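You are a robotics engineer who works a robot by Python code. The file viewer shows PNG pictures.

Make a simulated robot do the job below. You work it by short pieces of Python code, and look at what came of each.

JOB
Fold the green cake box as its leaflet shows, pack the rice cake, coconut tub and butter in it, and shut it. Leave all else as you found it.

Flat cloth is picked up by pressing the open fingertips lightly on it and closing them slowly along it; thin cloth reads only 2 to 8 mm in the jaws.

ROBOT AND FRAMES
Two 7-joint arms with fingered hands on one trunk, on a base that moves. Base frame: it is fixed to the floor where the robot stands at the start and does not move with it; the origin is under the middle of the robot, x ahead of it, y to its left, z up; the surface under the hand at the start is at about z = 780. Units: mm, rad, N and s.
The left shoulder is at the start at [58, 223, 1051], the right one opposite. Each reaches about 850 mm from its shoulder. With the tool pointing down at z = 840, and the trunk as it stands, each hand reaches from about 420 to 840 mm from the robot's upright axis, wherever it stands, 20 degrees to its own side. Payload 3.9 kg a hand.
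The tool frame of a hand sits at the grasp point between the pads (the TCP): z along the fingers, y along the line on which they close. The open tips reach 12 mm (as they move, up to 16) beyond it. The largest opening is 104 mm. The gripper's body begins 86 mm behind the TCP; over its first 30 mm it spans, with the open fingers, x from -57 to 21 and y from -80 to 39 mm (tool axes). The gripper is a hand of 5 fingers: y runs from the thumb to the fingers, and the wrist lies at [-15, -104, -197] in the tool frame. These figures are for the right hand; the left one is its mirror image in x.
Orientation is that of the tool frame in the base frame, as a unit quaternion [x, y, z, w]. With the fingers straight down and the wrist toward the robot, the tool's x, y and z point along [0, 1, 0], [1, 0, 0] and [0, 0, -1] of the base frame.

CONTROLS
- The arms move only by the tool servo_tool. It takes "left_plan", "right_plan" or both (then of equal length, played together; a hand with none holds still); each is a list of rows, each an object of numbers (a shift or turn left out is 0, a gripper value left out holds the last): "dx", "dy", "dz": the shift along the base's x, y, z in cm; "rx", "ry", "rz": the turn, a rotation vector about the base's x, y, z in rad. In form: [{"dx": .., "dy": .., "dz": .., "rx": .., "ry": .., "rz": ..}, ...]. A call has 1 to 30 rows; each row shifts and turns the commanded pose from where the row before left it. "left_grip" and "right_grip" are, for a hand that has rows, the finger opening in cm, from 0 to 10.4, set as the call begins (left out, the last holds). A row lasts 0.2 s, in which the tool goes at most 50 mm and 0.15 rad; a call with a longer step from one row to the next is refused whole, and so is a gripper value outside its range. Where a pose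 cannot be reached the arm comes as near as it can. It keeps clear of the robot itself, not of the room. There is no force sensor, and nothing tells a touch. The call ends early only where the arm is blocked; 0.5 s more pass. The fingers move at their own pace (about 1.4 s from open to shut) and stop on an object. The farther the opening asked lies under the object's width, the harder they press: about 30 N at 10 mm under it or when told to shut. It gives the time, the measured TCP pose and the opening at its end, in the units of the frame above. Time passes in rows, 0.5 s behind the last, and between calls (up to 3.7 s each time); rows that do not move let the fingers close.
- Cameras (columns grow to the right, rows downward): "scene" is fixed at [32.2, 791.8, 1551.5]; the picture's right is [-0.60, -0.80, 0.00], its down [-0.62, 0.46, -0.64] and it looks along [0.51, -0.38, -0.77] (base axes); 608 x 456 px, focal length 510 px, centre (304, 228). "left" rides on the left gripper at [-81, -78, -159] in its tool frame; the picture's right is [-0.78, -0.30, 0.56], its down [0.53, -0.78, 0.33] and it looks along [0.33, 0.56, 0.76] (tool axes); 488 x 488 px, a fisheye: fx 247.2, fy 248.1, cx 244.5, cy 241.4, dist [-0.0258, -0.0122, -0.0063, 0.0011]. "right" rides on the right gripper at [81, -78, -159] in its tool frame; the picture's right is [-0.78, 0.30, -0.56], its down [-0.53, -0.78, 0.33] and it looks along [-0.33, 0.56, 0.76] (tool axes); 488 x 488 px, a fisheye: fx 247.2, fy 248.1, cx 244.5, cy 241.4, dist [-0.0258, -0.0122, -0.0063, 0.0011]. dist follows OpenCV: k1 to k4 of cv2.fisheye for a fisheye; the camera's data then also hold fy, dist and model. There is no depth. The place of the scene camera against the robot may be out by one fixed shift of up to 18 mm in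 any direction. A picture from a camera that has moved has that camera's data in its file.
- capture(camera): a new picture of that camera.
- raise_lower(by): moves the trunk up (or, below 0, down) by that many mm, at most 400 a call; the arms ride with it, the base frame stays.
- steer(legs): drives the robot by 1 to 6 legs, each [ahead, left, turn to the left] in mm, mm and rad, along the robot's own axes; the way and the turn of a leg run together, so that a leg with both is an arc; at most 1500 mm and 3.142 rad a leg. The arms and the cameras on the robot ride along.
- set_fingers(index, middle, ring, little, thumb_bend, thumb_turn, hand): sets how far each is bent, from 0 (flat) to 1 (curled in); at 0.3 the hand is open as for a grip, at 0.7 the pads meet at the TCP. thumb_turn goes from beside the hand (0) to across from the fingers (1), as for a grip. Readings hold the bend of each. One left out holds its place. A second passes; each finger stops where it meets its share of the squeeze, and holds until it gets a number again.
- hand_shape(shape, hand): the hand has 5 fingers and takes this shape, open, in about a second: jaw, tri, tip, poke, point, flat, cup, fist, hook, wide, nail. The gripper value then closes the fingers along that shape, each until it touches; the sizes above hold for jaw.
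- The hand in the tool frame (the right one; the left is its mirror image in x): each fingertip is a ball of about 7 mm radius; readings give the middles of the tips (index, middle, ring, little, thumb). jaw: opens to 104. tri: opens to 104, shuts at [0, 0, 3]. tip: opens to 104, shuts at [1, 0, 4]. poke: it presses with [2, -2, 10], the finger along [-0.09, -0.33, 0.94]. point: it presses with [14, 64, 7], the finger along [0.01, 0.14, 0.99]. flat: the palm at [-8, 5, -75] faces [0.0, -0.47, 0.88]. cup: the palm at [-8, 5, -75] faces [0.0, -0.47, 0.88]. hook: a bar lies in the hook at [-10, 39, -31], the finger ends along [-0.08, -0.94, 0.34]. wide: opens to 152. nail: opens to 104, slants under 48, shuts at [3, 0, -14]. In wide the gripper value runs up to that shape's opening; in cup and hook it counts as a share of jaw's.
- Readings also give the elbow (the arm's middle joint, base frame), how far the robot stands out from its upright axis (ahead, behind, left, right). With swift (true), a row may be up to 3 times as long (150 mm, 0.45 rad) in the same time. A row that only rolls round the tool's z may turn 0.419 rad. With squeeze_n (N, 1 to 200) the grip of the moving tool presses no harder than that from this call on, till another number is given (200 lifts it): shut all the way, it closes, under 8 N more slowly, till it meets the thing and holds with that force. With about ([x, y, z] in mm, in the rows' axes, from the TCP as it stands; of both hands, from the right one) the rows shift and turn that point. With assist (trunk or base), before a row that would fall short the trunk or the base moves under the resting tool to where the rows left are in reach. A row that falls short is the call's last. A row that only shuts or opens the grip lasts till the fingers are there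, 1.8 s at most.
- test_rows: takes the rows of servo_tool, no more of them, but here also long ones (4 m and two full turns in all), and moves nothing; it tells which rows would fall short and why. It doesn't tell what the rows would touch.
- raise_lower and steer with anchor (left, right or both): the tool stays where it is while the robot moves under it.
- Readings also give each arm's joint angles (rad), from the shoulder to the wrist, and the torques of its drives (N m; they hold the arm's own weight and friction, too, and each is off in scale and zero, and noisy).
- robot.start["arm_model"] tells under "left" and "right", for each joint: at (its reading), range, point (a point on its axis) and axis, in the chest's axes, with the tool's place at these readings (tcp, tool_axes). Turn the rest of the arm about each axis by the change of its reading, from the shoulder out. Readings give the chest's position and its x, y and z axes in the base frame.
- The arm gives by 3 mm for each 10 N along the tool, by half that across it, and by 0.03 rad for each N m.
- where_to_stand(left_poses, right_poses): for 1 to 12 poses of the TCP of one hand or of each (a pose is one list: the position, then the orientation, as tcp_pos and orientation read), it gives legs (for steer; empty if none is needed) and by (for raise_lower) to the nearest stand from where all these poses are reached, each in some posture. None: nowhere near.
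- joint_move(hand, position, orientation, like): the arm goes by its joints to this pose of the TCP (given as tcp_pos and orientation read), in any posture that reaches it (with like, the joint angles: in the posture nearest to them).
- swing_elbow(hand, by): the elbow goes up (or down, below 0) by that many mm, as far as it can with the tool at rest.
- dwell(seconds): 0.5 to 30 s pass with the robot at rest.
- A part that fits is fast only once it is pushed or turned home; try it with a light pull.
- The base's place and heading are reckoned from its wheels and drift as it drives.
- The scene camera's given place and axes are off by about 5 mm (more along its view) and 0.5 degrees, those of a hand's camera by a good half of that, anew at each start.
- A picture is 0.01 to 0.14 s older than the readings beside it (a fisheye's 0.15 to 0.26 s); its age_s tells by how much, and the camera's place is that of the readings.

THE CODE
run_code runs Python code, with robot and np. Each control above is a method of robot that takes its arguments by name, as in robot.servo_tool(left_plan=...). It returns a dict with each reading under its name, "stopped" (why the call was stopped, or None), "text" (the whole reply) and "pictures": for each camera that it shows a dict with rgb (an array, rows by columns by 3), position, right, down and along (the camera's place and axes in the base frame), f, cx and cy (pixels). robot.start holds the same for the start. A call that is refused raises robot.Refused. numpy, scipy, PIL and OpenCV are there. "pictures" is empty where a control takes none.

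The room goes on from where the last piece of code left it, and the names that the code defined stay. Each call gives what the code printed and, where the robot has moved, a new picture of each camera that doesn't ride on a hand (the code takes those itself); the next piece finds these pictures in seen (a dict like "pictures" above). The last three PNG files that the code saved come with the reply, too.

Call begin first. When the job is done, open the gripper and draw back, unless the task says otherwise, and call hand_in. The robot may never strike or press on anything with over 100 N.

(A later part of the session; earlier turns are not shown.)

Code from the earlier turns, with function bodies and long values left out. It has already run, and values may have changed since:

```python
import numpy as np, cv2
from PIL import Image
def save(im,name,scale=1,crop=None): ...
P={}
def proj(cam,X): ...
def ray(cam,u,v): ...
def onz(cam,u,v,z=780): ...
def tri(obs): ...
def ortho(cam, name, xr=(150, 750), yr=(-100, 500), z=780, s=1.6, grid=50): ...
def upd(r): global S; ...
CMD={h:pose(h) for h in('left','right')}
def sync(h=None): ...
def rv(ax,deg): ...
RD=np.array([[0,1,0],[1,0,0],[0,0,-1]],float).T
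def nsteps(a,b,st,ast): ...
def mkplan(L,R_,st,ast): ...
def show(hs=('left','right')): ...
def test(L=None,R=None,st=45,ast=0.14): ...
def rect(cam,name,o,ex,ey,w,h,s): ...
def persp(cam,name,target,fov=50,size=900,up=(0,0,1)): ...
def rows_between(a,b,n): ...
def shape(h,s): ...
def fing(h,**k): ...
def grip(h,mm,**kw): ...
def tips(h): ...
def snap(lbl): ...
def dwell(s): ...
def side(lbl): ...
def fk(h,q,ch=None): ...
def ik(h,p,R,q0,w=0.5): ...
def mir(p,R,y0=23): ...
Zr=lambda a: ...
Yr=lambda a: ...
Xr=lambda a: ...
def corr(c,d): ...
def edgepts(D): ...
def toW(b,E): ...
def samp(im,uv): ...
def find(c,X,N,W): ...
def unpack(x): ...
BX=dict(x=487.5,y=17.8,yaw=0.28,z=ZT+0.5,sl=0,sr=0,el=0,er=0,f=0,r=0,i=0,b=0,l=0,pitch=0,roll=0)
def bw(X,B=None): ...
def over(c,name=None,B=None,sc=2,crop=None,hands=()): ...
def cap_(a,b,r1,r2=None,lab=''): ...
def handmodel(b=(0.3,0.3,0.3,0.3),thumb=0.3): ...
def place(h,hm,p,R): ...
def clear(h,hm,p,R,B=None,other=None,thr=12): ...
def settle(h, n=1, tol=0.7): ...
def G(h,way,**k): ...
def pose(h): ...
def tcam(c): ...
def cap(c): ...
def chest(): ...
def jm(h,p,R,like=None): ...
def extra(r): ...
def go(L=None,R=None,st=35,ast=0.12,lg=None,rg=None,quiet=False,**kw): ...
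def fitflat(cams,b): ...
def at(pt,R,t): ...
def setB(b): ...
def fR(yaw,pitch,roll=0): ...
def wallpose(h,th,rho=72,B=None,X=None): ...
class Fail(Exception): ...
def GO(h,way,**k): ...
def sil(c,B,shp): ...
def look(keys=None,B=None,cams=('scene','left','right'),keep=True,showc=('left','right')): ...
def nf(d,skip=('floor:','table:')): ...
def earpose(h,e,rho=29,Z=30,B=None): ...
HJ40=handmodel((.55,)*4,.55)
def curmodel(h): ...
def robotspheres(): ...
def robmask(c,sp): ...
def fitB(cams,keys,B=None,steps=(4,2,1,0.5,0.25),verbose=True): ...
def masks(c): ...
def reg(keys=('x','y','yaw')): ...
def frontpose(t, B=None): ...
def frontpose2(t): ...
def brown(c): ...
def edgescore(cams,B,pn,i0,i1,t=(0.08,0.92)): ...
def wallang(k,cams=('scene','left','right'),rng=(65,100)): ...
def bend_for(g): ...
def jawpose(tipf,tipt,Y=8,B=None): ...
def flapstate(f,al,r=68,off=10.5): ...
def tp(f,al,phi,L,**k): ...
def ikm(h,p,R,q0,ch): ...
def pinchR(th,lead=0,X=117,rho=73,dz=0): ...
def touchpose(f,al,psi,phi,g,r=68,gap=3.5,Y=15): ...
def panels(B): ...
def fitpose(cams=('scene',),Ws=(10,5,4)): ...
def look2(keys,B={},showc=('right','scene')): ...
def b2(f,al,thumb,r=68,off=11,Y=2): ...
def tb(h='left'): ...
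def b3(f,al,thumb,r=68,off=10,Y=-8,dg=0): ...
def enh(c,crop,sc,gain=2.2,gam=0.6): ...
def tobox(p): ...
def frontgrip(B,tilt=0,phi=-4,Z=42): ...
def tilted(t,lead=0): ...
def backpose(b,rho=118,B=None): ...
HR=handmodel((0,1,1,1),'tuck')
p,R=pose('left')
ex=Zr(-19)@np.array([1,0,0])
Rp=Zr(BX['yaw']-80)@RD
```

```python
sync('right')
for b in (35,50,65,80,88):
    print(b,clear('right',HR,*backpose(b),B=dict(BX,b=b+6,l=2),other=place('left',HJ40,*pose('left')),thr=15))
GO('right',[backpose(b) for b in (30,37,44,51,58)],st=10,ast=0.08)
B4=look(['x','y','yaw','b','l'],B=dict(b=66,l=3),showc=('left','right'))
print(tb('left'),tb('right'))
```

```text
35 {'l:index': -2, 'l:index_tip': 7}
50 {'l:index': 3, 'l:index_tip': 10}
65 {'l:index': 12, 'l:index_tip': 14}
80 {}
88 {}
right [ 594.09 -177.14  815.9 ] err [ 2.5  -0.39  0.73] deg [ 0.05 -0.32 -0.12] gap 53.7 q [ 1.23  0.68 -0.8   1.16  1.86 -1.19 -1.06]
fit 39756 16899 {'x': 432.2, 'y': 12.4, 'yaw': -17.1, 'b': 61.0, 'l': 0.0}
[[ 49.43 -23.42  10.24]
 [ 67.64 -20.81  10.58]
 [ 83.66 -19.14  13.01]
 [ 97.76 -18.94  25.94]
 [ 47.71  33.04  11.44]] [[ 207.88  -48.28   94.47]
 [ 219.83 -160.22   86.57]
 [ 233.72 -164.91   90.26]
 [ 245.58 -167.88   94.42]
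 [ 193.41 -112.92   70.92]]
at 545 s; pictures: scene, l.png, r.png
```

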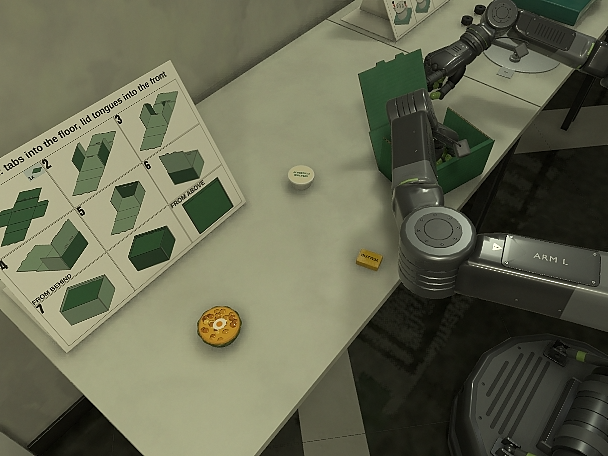

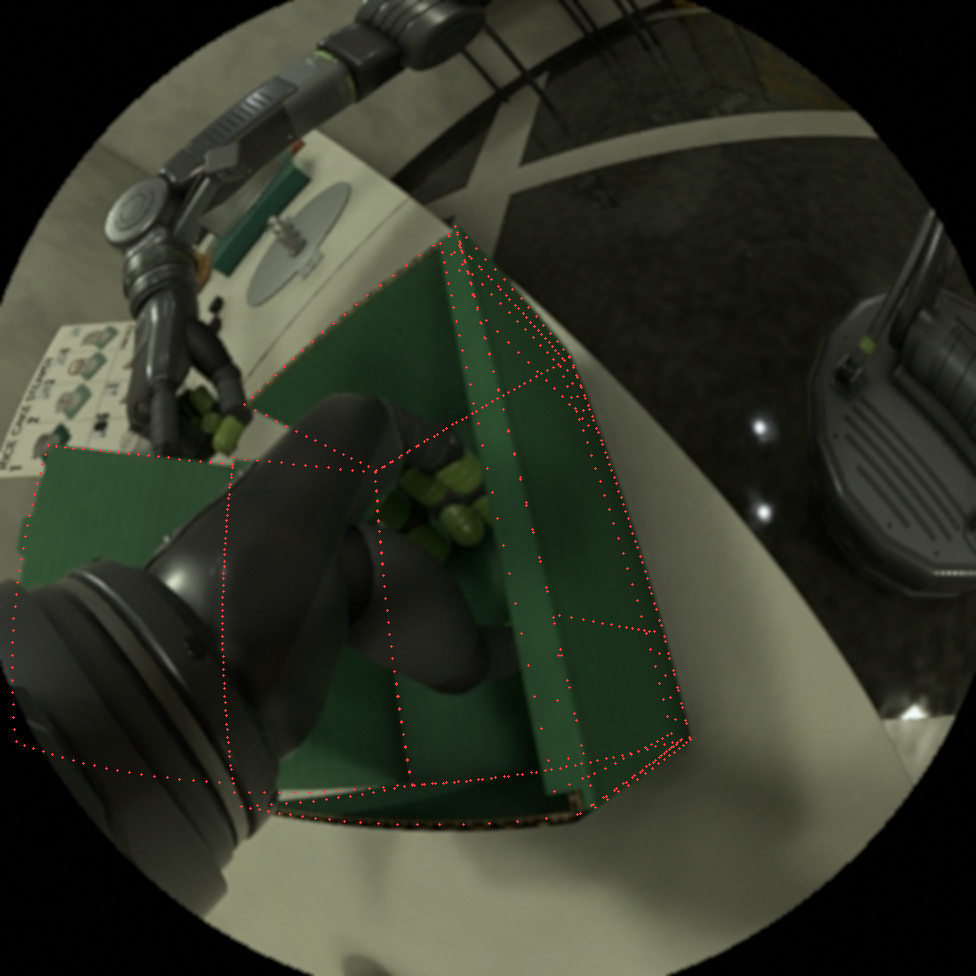

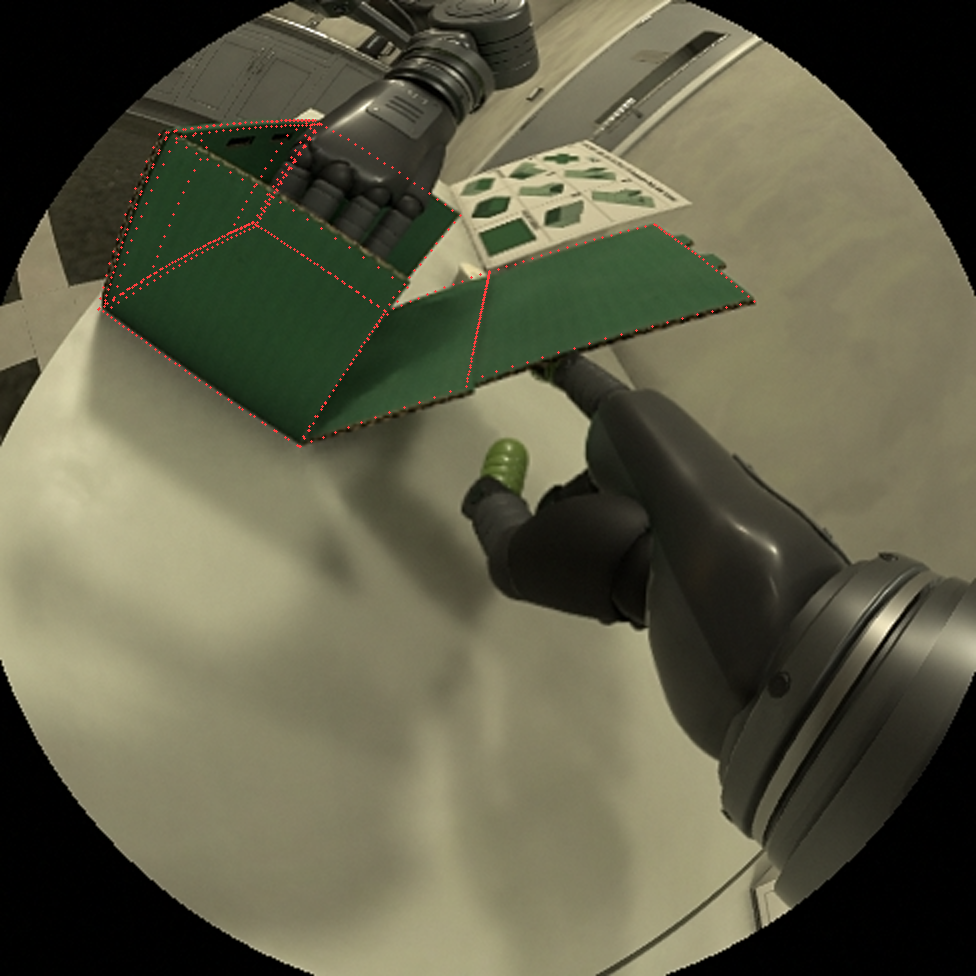

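```python
GO('right',[backpose(b) for b in (64,70,76,82,87)],st=10,ast=0.08)
B4=look(['x','y','yaw','b','l'],B=dict(b=85,l=1),showc=('left','right'))
print(tb('left'),tb('right'))
```

```text
right [ 570.29 -159.29  840.3 ] err [ 2.38  0.8  -0.01] deg [ 0.08 -0.27 -0.01] gap 55.3 q [ 1.35  0.58 -0.82  1.    1.92 -1.5  -1.26]
fit 25511 21852 {'x': 431.8, 'y': 11.6, 'yaw': -16.9, 'b': 90.0, 'l': -4.5}
[[ 49.38 -22.04   9.94]
 [ 67.26 -19.24   9.44]
 [ 84.06 -18.74  12.74]
 [ 98.2  -18.69  25.63]
 [ 48.29  33.57  11.67]] [[ 146.61  -43.5   119.5 ]
 [ 199.24 -143.95  111.77]
 [ 213.88 -143.84  115.58]
 [ 226.03 -142.73  119.81]
 [ 159.23 -108.07   94.68]]
at 547 s; pictures: scene, l.png, r.png
```

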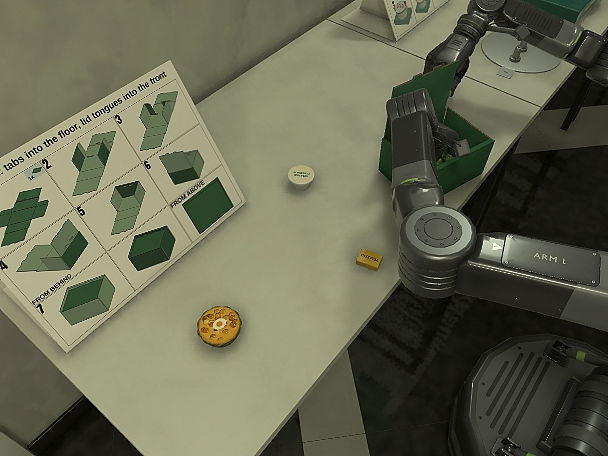

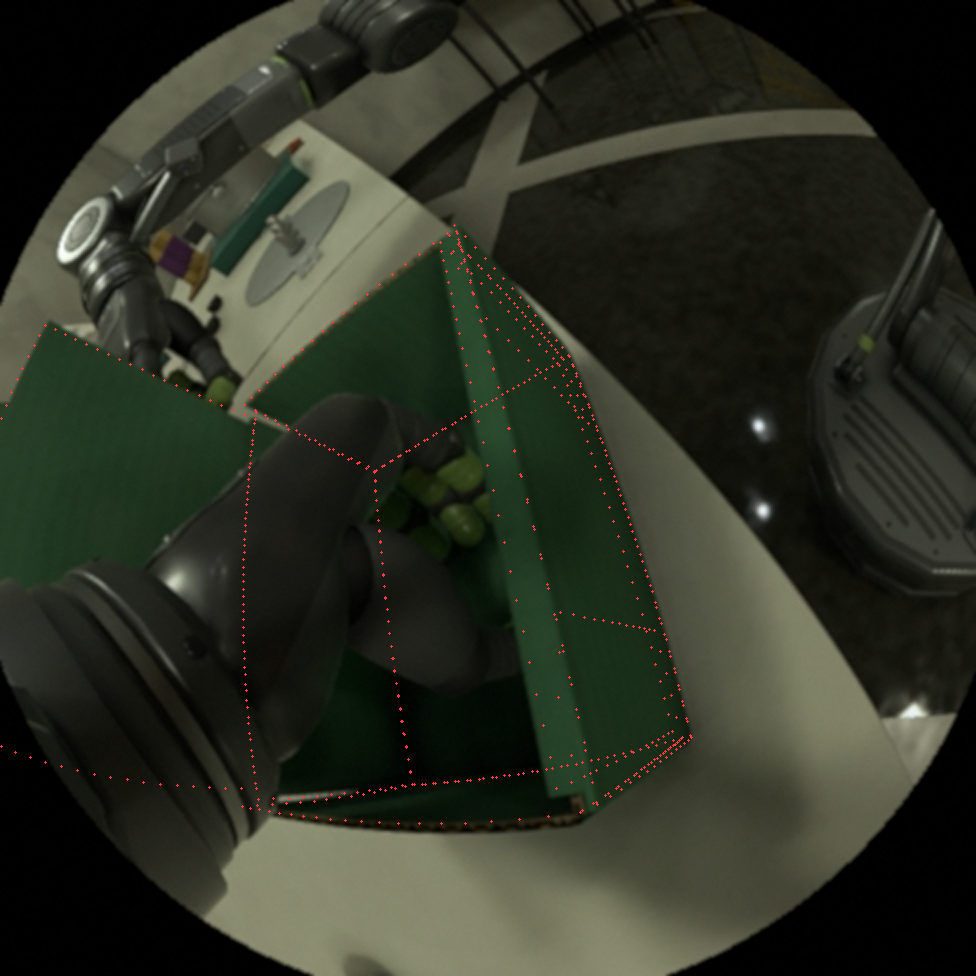

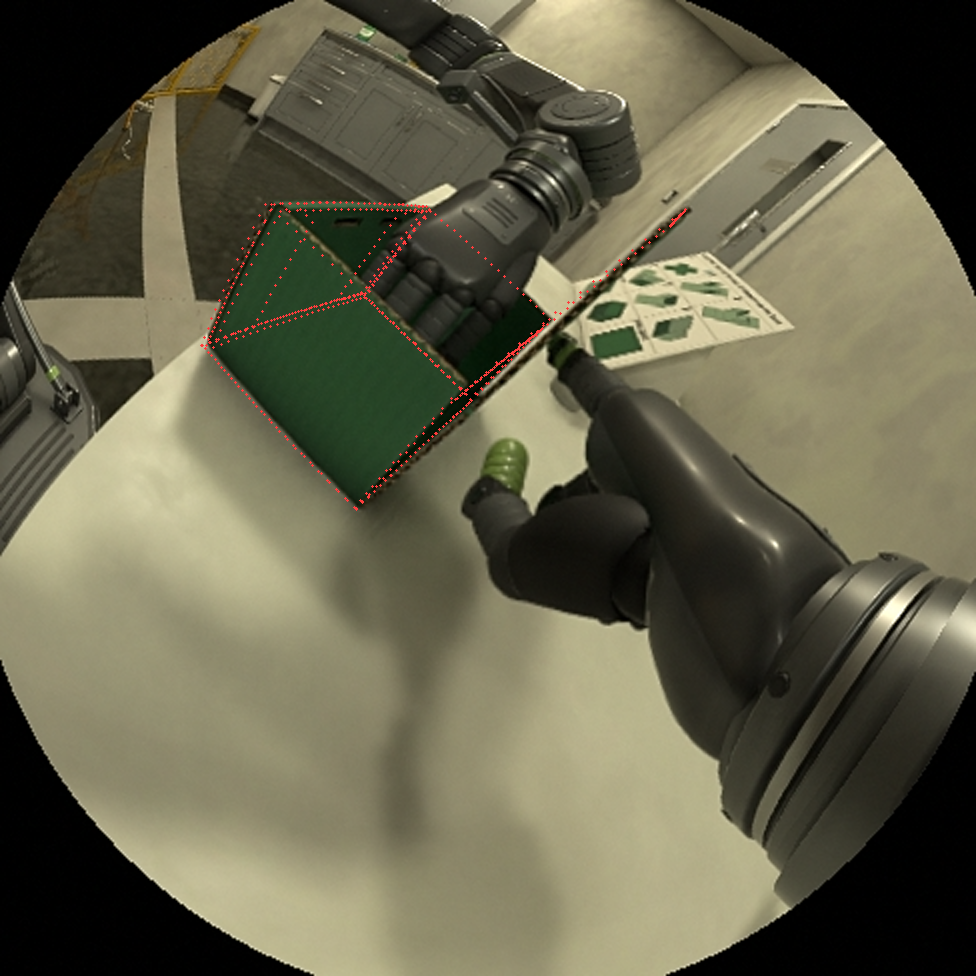

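```python
print(clear('left',HJ40,*pose('left'),B=dict(BX,b=91,l=4),thr=30))
GO('right',[backpose(b) for b in (90,93)],st=4,ast=0.08)
for c in ('left','right'): cap(c)
Image.fromarray(enh(P['right'],(150,80,370,280),4)).save('r.png')
Image.fromarray(enh(P['left'],(0,130,240,430),3)).save('l.png')
print(tb('right'))
```

```text
{'floor:index_tip': 2, 'floor:middle_tip': 2, 'floor:thumb_tip': 4, 'table:index_tip': 4, 'table:middle_tip': 4, 'floor:ring_tip': 5, 'table:thumb_tip': 5, 'table:ring_tip': 7, 'l:little': 12, 'l:palm': 12, 'b:little': 13, 'floor:middle': 17, 'floor:index': 17, 'b:palm': 17, 'floor:little_tip': 18, 'b:little_tip': 18, 'table:middle': 19, 'table:little_tip': 19, 'table:index': 19, 'floor:ring': 20, 'l:wrist': 22, 'table:ring': 22, 'r:thumb': 25, 'r:palm': 25, 'i:thumb': 25, 'i:palm': 25, 'floor:thumb': 27, 'r:index': 28, 'i:index': 28, 'table:thumb': 28, 'l:ring': 30}
right [ 561.41 -156.06  841.4 ] err [ 2.72  0.3  -0.23] deg [ 0.22 -0.02 -0.36] gap 48.3 q [ 1.34  0.59 -0.81  1.03  1.92 -1.52 -1.25]
[[ 134.21  -48.97  111.48]
 [ 190.52 -142.89  112.84]
 [ 205.16 -142.4   116.6 ]
 [ 217.3  -140.98  120.78]
 [ 149.55 -108.07   95.84]]
at 548 s; pictures: scene, r.png, l.png
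```

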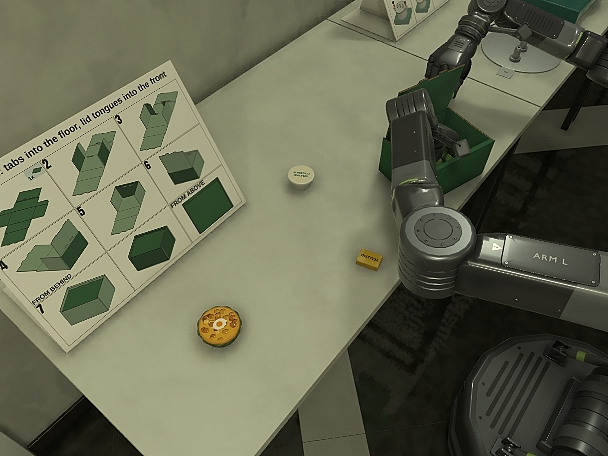

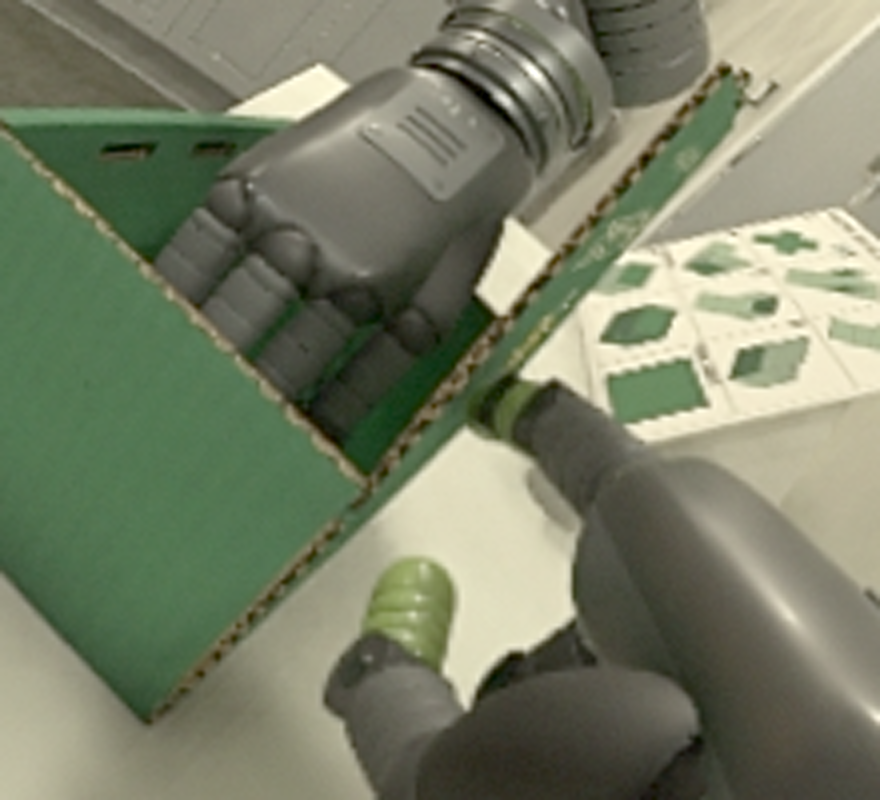

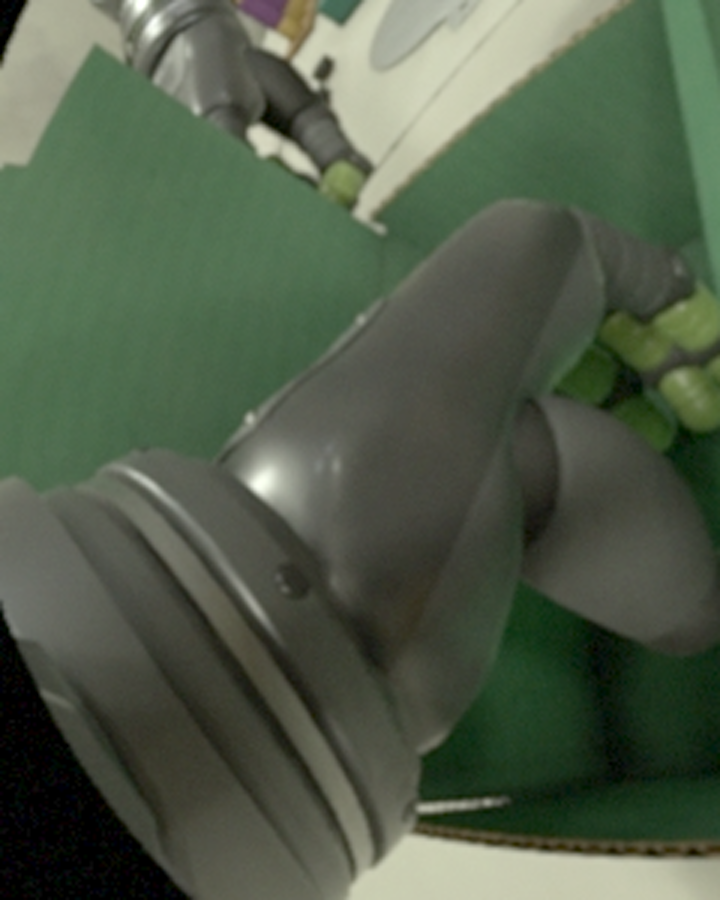

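```python
GO('right',[backpose(b) for b in (87,80,72,64,56,48)],st=10,ast=0.08)
p,R=CMD['right']; ey=Zr(BX['yaw'])@np.array([0,1,0]); ex=Zr(BX['yaw'])@np.array([1,0,0])
B4=look(['x','y','yaw','b','l'],B=dict(b=62,l=1),showc=('right',))
```

```text
right [ 597.64 -179.05  799.6 ] err [ 0.76 -0.57 -0.92] deg [ 0.22 -0.36  0.03] gap 50.5 q [ 1.17  0.71 -0.8   1.22  1.82 -1.07 -0.97]
fit 44420 15277 {'x': 432.8, 'y': 11.6, 'yaw': -16.9, 'b': 56.0, 'l': -2.0}
at 551 s; pictures: scene, r.png
```

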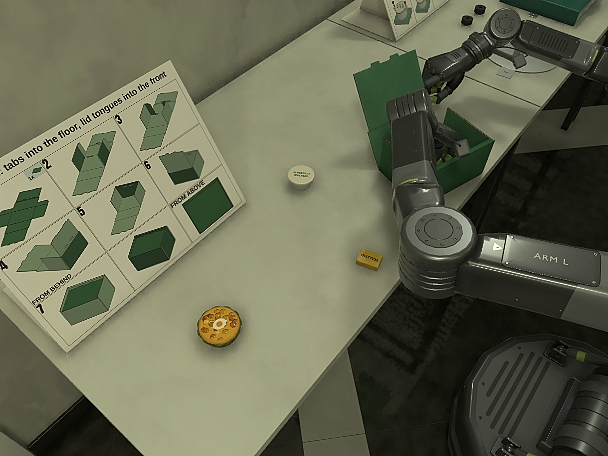

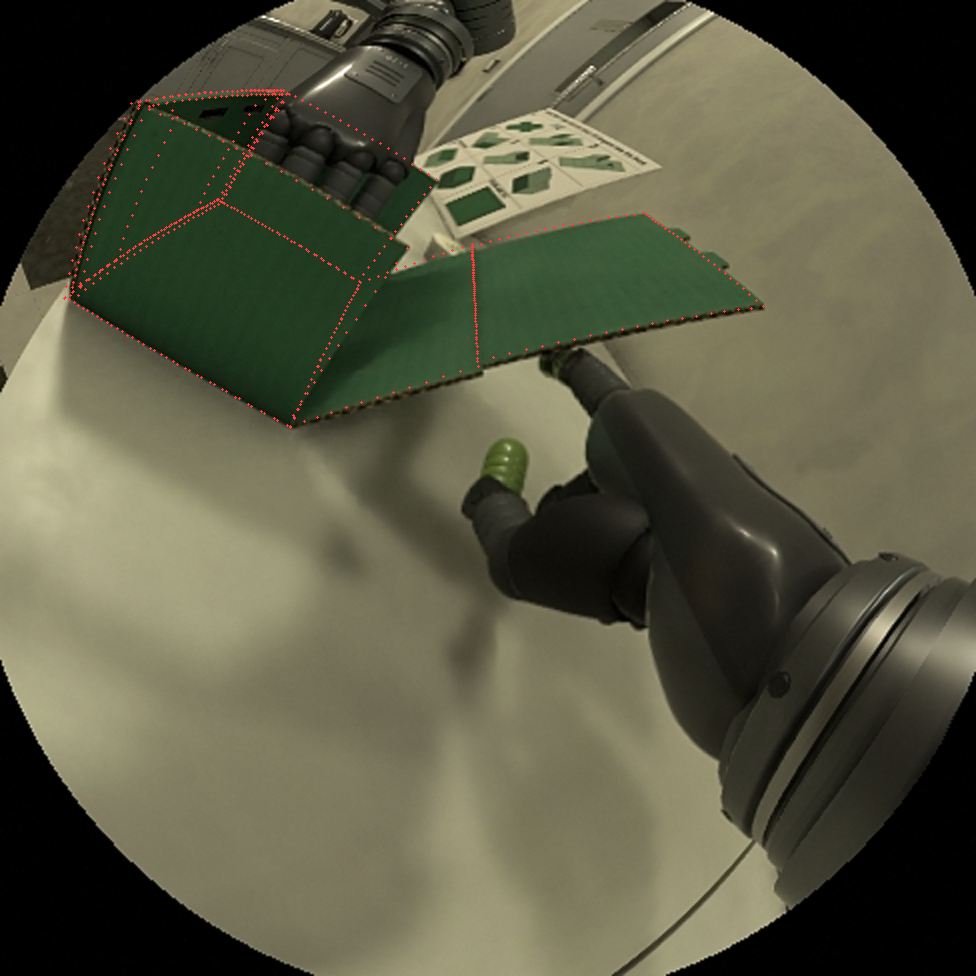

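```python
p,R=backpose(38)
GO('right',[(p,R),(p-ey*70+[0,0,25],R)],st=15)
sync('left'); p,R=pose('left')
GO('left',[(p+[0,0,20],R),(p+[0,0,150],R)],st=20)
B4=look(['x','y','yaw','b','l'],B=dict(b=54,l=0),showc=('left','right'))
```

```text
right [ 582.47 -248.13  809.4 ] err [ 1.02 -0.47 -0.56] deg [ 0.15 -0.48  0.11] gap 50.5 q [ 1.12  0.86 -0.75  1.29  1.87 -1.06 -0.96]
left [481.61   3.33 938.2 ] err [-1.31  1.36 -6.3 ] deg [ 0.47  0.02 -0.11] gap 40.8 q [ 1.88  0.36 -1.45  1.35  2.08 -1.28 -0.75]
fit 14546 11408 {'x': 433.0, 'y': 14.4, 'yaw': -18.1, 'b': 55.2, 'l': 0.8}
at 555 s; pictures: scene, l.png, r.png
```

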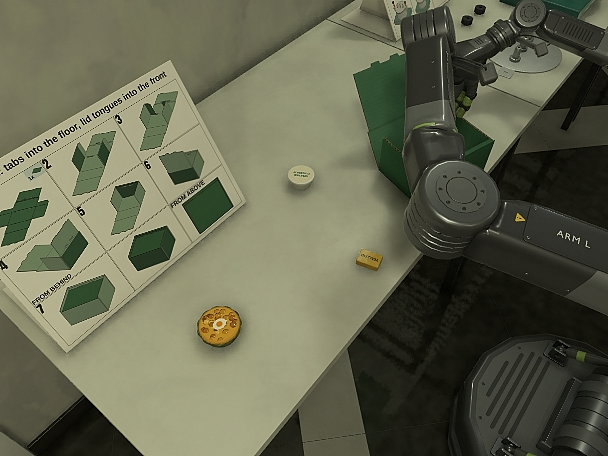

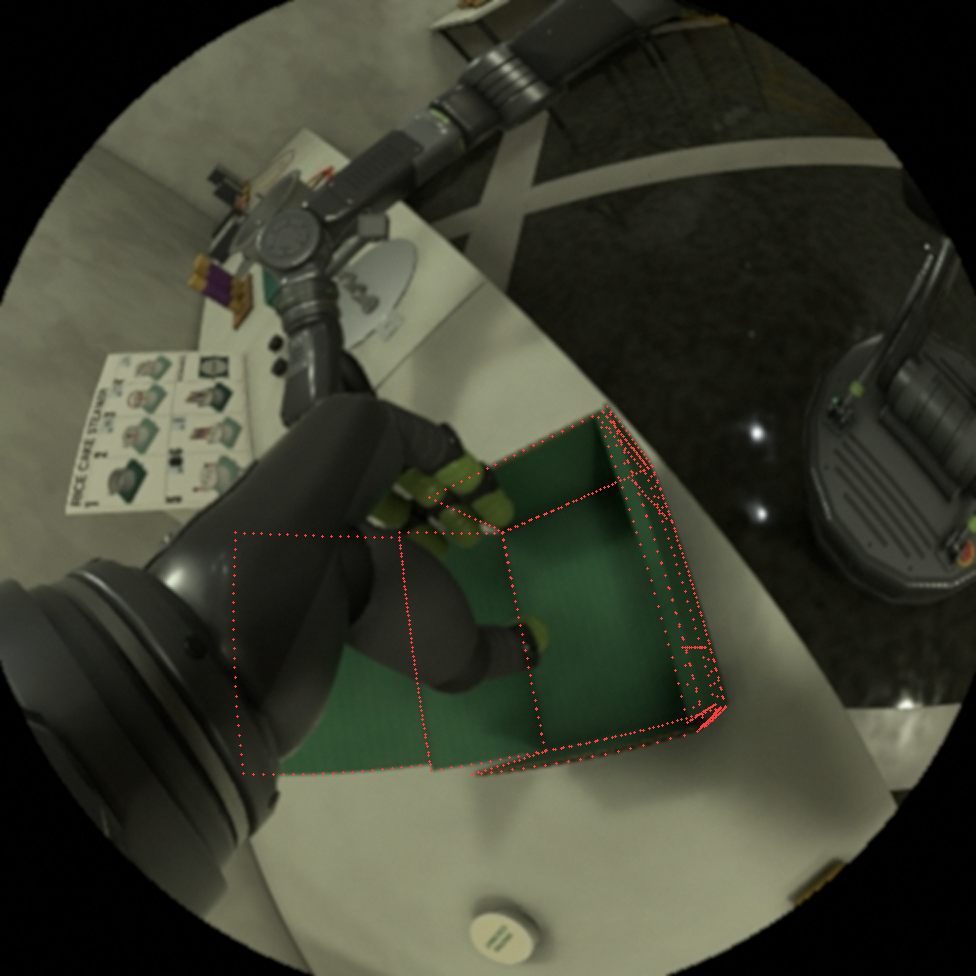

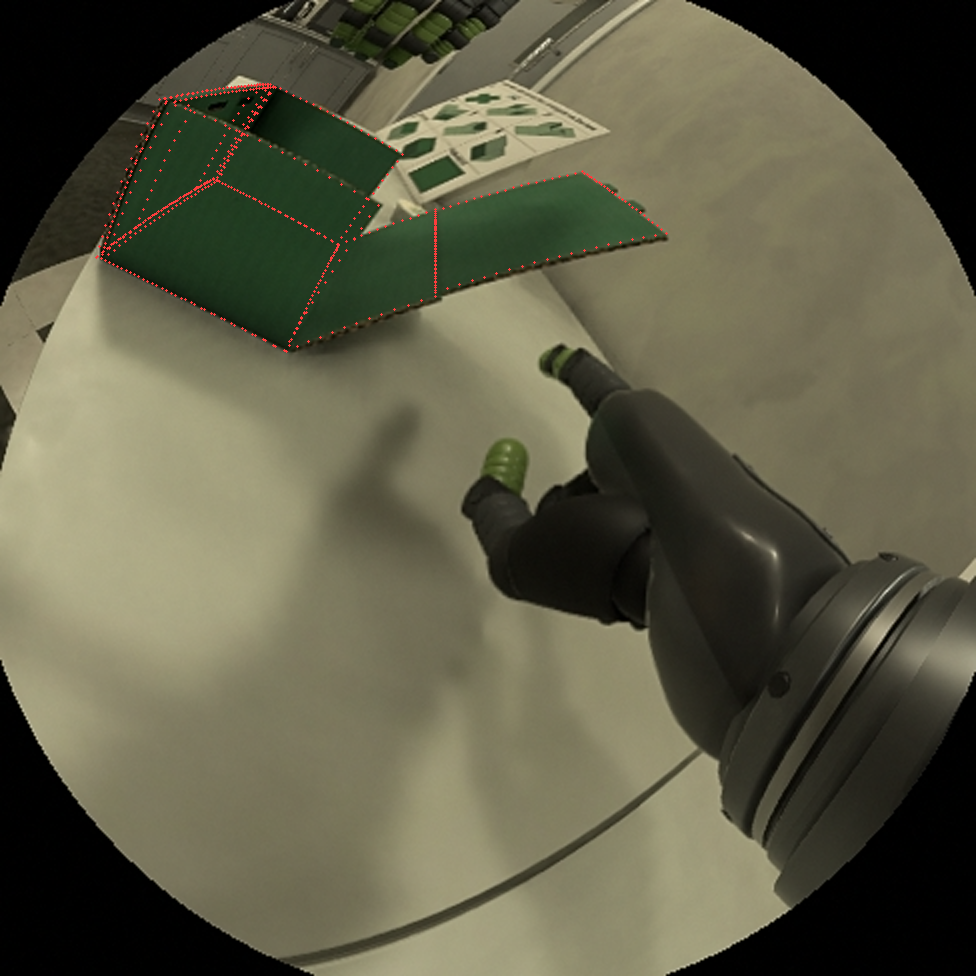

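```python
sync('left'); p,R=pose('left')
way=[([470,120,960],Zr(-60)@RD),([500,260,950],Zr(-20)@RD),([540,430,930],Zr(0)@RD),([560,530,880],Zr(10)@RD),([572,530,795],Zr(10)@RD)]
test(L=way)
GO('left',way[:2],lg=100)
A1=cap('left'); S1=cap('scene')
GO('left',way[2:3])
A2=cap('left')
save(A1,'a1.png',2); save(A2,'a2.png',2)
```

```text
every row is in reach
left fingertips at the last pose, as now bent (base frame): [[454.0, 657.0, 792.0], [447.0, 673.0, 792.0], [442.0, 689.0, 795.0], [438.0, 703.0, 808.0], [402.0, 641.0, 793.0]]
left [501.38 260.53 950.5 ] err [1.38 0.53 0.5 ] deg [-0.3  -0.16 -0.25] gap 96.0 q [ 2.1   1.05 -1.67  1.88  1.48 -1.13  0.53]
left [542.63 432.35 930.6 ] err [2.63 2.35 0.6 ] deg [-0.02 -0.16  0.21] gap 96.0 q [ 2.08  1.2  -1.73  1.59  1.43 -1.12  0.44]
at 560 s; pictures: scene, a1.png, a2.png
```

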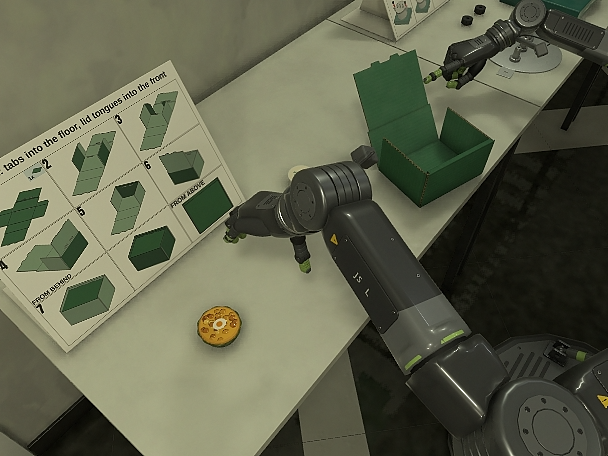

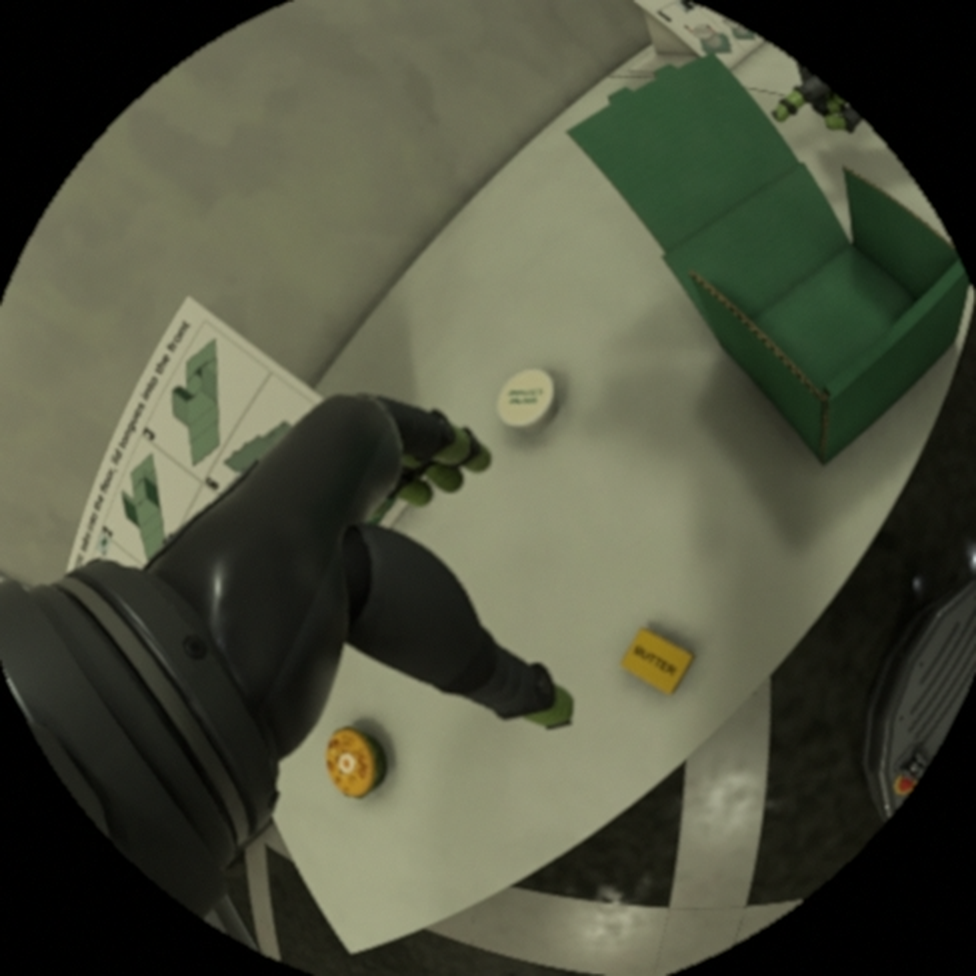

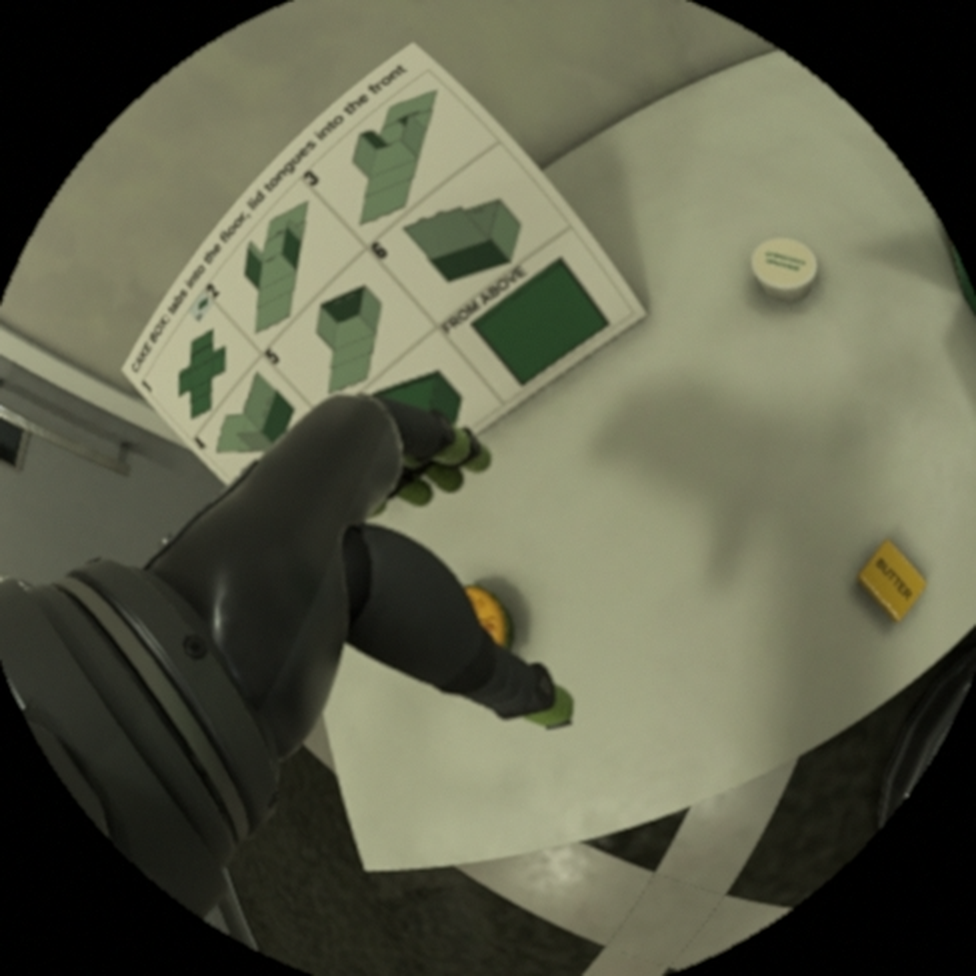

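```python
S2=cap('scene')
GO('left',[([520,560,880],Zr(10)@RD),([500,570,830],Zr(10)@RD)])
A3=cap('left')
GO('left',[([540,560,880],Zr(10)@RD),([572,535,860],Zr(10)@RD)])
A4=cap('left')
def crop_at(c,pt,w=40,sc=6):
    u=proj(c,np.array(pt,float)); u0=int(round(u[0]))-w; v0=int(round(u[1]))-w
    im=cv2.copyMakeBorder(c['rgb'].astype(np.uint8),100,100,100,100,cv2.BORDER_CONSTANT)[v0+100:v0+100+2*w,u0+100:u0+100+2*w]
    im=(np.clip(im/255.,0,1)**0.7*255*1.1).clip(0,255).astype(np.uint8)
    return cv2.resize(im,None,fx=sc,fy=sc,interpolation=cv2.INTER_CUBIC),(u0,v0)
def draw(c,pt,curves,w=40,sc=6):
    im,(u0,v0)=crop_at(c,pt,w,sc)
    for cu in curves:
        for u in proj(c,np.array(cu,float)):
            cv2.circle(im,(int(round((u[0]-u0+.5)*sc-.5)),int(round((u[1]-v0+.5)*sc-.5))),1,(255,0,255),-1)
    return im
def circ(x,y,z,r,n=40):
    a=np.linspace(0,2*np.pi,n,endpoint=False); return np.c_[x+r*np.cos(a),y+r*np.sin(a),np.full(n,z)]
ck=[572,530,795]
cv=[circ(572,530,808,36),circ(572,530,780,28)]
Image.fromarray(np.vstack([np.hstack([draw(S2,ck,cv),draw(A1,ck,cv)]),np.hstack([draw(A3,ck,cv,60,4),draw(A4,ck,cv,60,4)])])).save('c.png')
```

```text
left [501.08 571.43 830.  ] err [1.08 1.43 0.  ] deg [ 0.16 -0.17  0.  ] gap 96.0 q [ 1.86  1.42 -1.73  1.48  1.41 -0.89  0.3 ]
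left [571.9  534.61 861.7 ] err [-0.1  -0.39  1.7 ] deg [ 0.07 -0.25  0.16] gap 96.0 q [ 1.96  1.19 -1.8   1.29  1.44 -0.93  0.35]
at 564 s; pictures: scene, c.png
```

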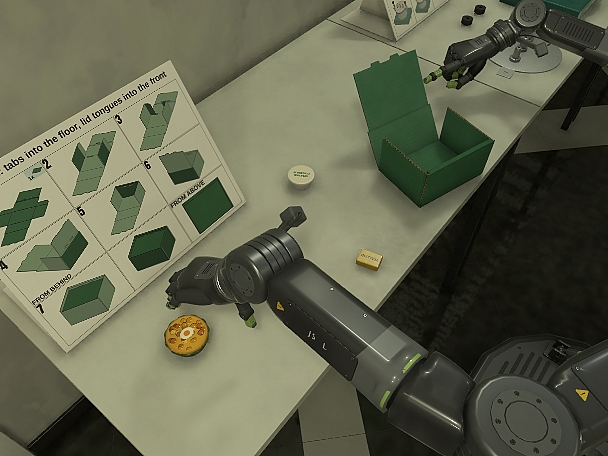

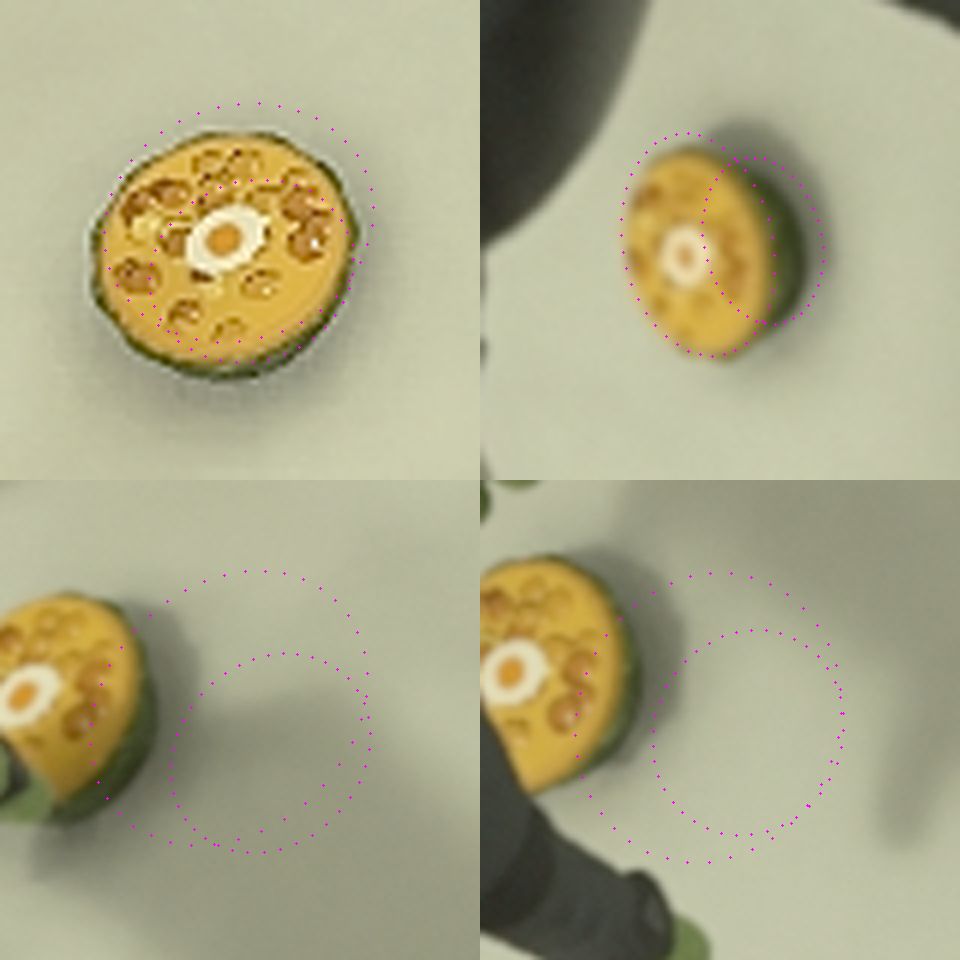

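```python
S3=cap('scene'); A5=cap('left')
def egg(c,guess,w=45):
    u=proj(c,np.array(guess,float)); u0=max(0,int(u[0])-w); v0=max(0,int(u[1])-w)
    a=c['rgb'][v0:v0+2*w,u0:u0+2*w].astype(float)
    hsv=cv2.cvtColor(a.astype(np.uint8),cv2.COLOR_RGB2HSV)
    org=((hsv[...,1]>140)&(hsv[...,0]<32)&(hsv[...,0]>5)&(hsv[...,2]>70)).astype(np.uint8)
    pts=cv2.findNonZero(org); hull=np.zeros_like(org); cv2.fillConvexPoly(hull,cv2.convexHull(pts),1)
    hull=cv2.erode(hull,np.ones((7,7)))
    wh=((hsv[...,1]<110)&(hsv[...,2]>120)&(hull>0)).astype(np.uint8)
    n,lab,st,ce=cv2.connectedComponentsWithStats(wh); k=1+np.argmax(st[1:,4])
    h2=np.zeros_like(org); cv2.fillConvexPoly(h2,cv2.convexHull(cv2.findNonZero((lab==k).astype(np.uint8))),1)
    ys,xs=np.nonzero(h2); return (xs.mean()+u0,ys.mean()+v0)
e=[(c,egg(c,g)) for c,g in ((S2,ck),(A1,ck))]; print([x[1] for x in e])
e2=[(c,egg(c,[590,585,800])) for c in (S3,A3,A4,A5)]; print([x[1] for x in e2])
save(S3,'s.png',4,crop=(120,240,300,400)); save(A3,'a3.png',2); save(A5,'a5.png',2)
```

```text
[(np.float64(219.22881355932202), np.float64(323.39830508474574)), (np.float64(173.02), np.float64(381.08))]
[(np.float64(186.16949152542372), np.float64(332.5508474576271)), (np.float64(238.61290322580646), np.float64(203.73655913978496)), (np.float64(236.42105263157896), np.float64(281.82775119617224)), (np.float64(236.42105263157896), np.float64(281.82775119617224))]
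at 564 s; pictures: s.png, a3.png, a5.png
```

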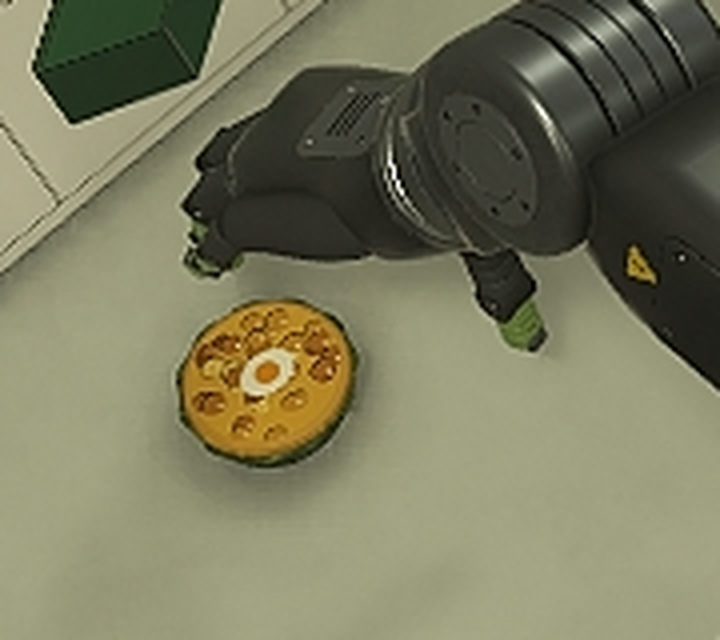

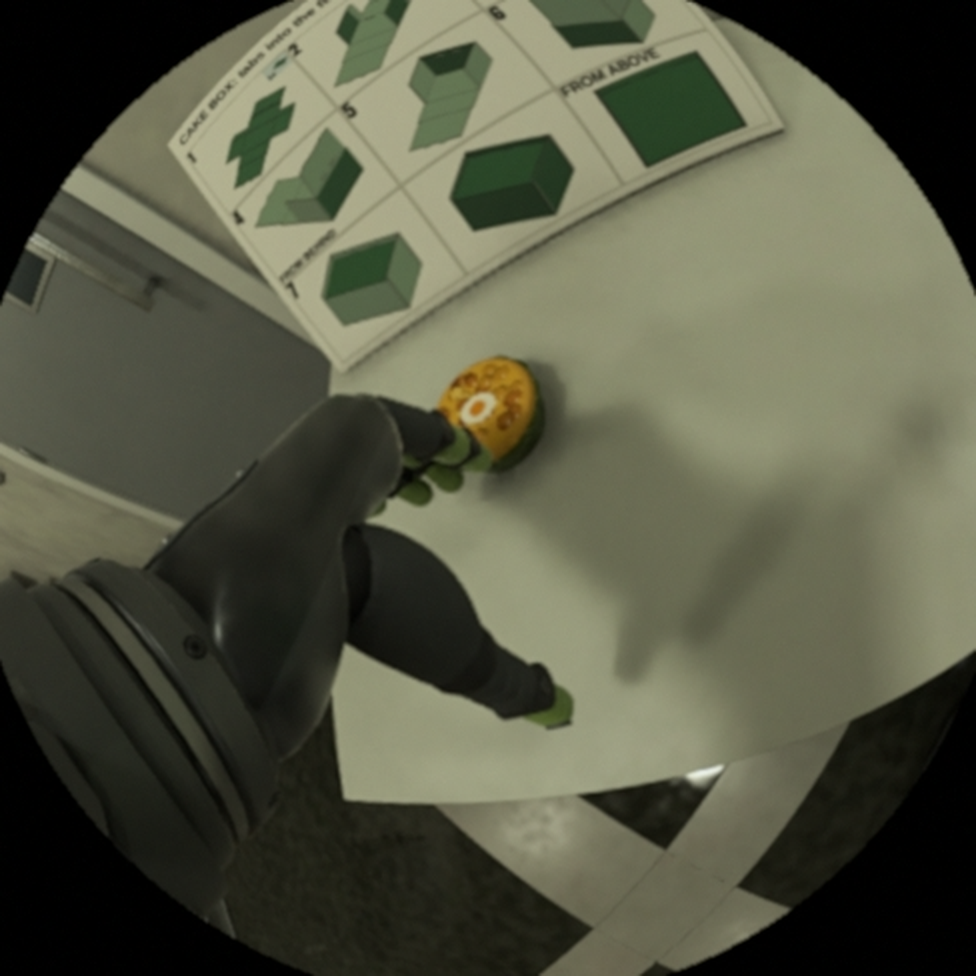

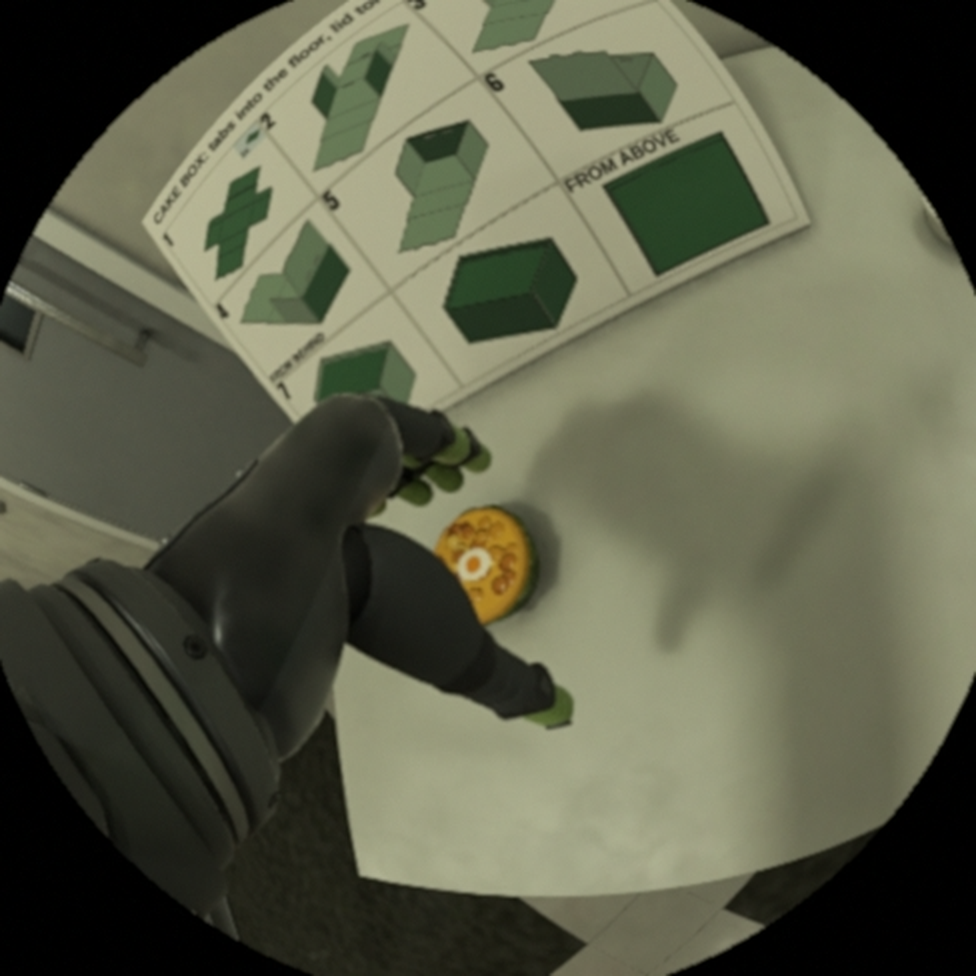

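```python
print('old',tri([(c,*u) for c,u in e])); print('new',tri([(c,*u) for c,u in e2[:3]])); print('new hand only',tri([(c,*u) for c,u in e2[1:3]]))
X=tri([(c,*u) for c,u in e2[:3]])[0]
cv=[circ(X[0],X[1],802,35),circ(X[0],X[1],780,28)]
ck=[X[0],X[1],795]
Image.fromarray(np.vstack([np.hstack([draw(S3,ck,cv),draw(A3,ck,cv)]),np.hstack([draw(A4,ck,cv),draw(A1,[570,535,795],[circ(569,535,802,35),circ(569,535,780,28)])])])).save('c.png')
```

```text
old (array([571.48, 535.91, 806.72]), [array([-0.2, -0.2]), array([0.1, 0.1])])
new (array([599.79, 580.99, 809.76]), [array([-0.3, -0.6]), array([-0. ,  0.7]), array([0.2, 0.2])])
new hand only (array([599.49, 580.19, 811.12]), [array([-0.1, -0. ]), array([0.1, 0. ])])
at 564 s; pictures: c.png
```

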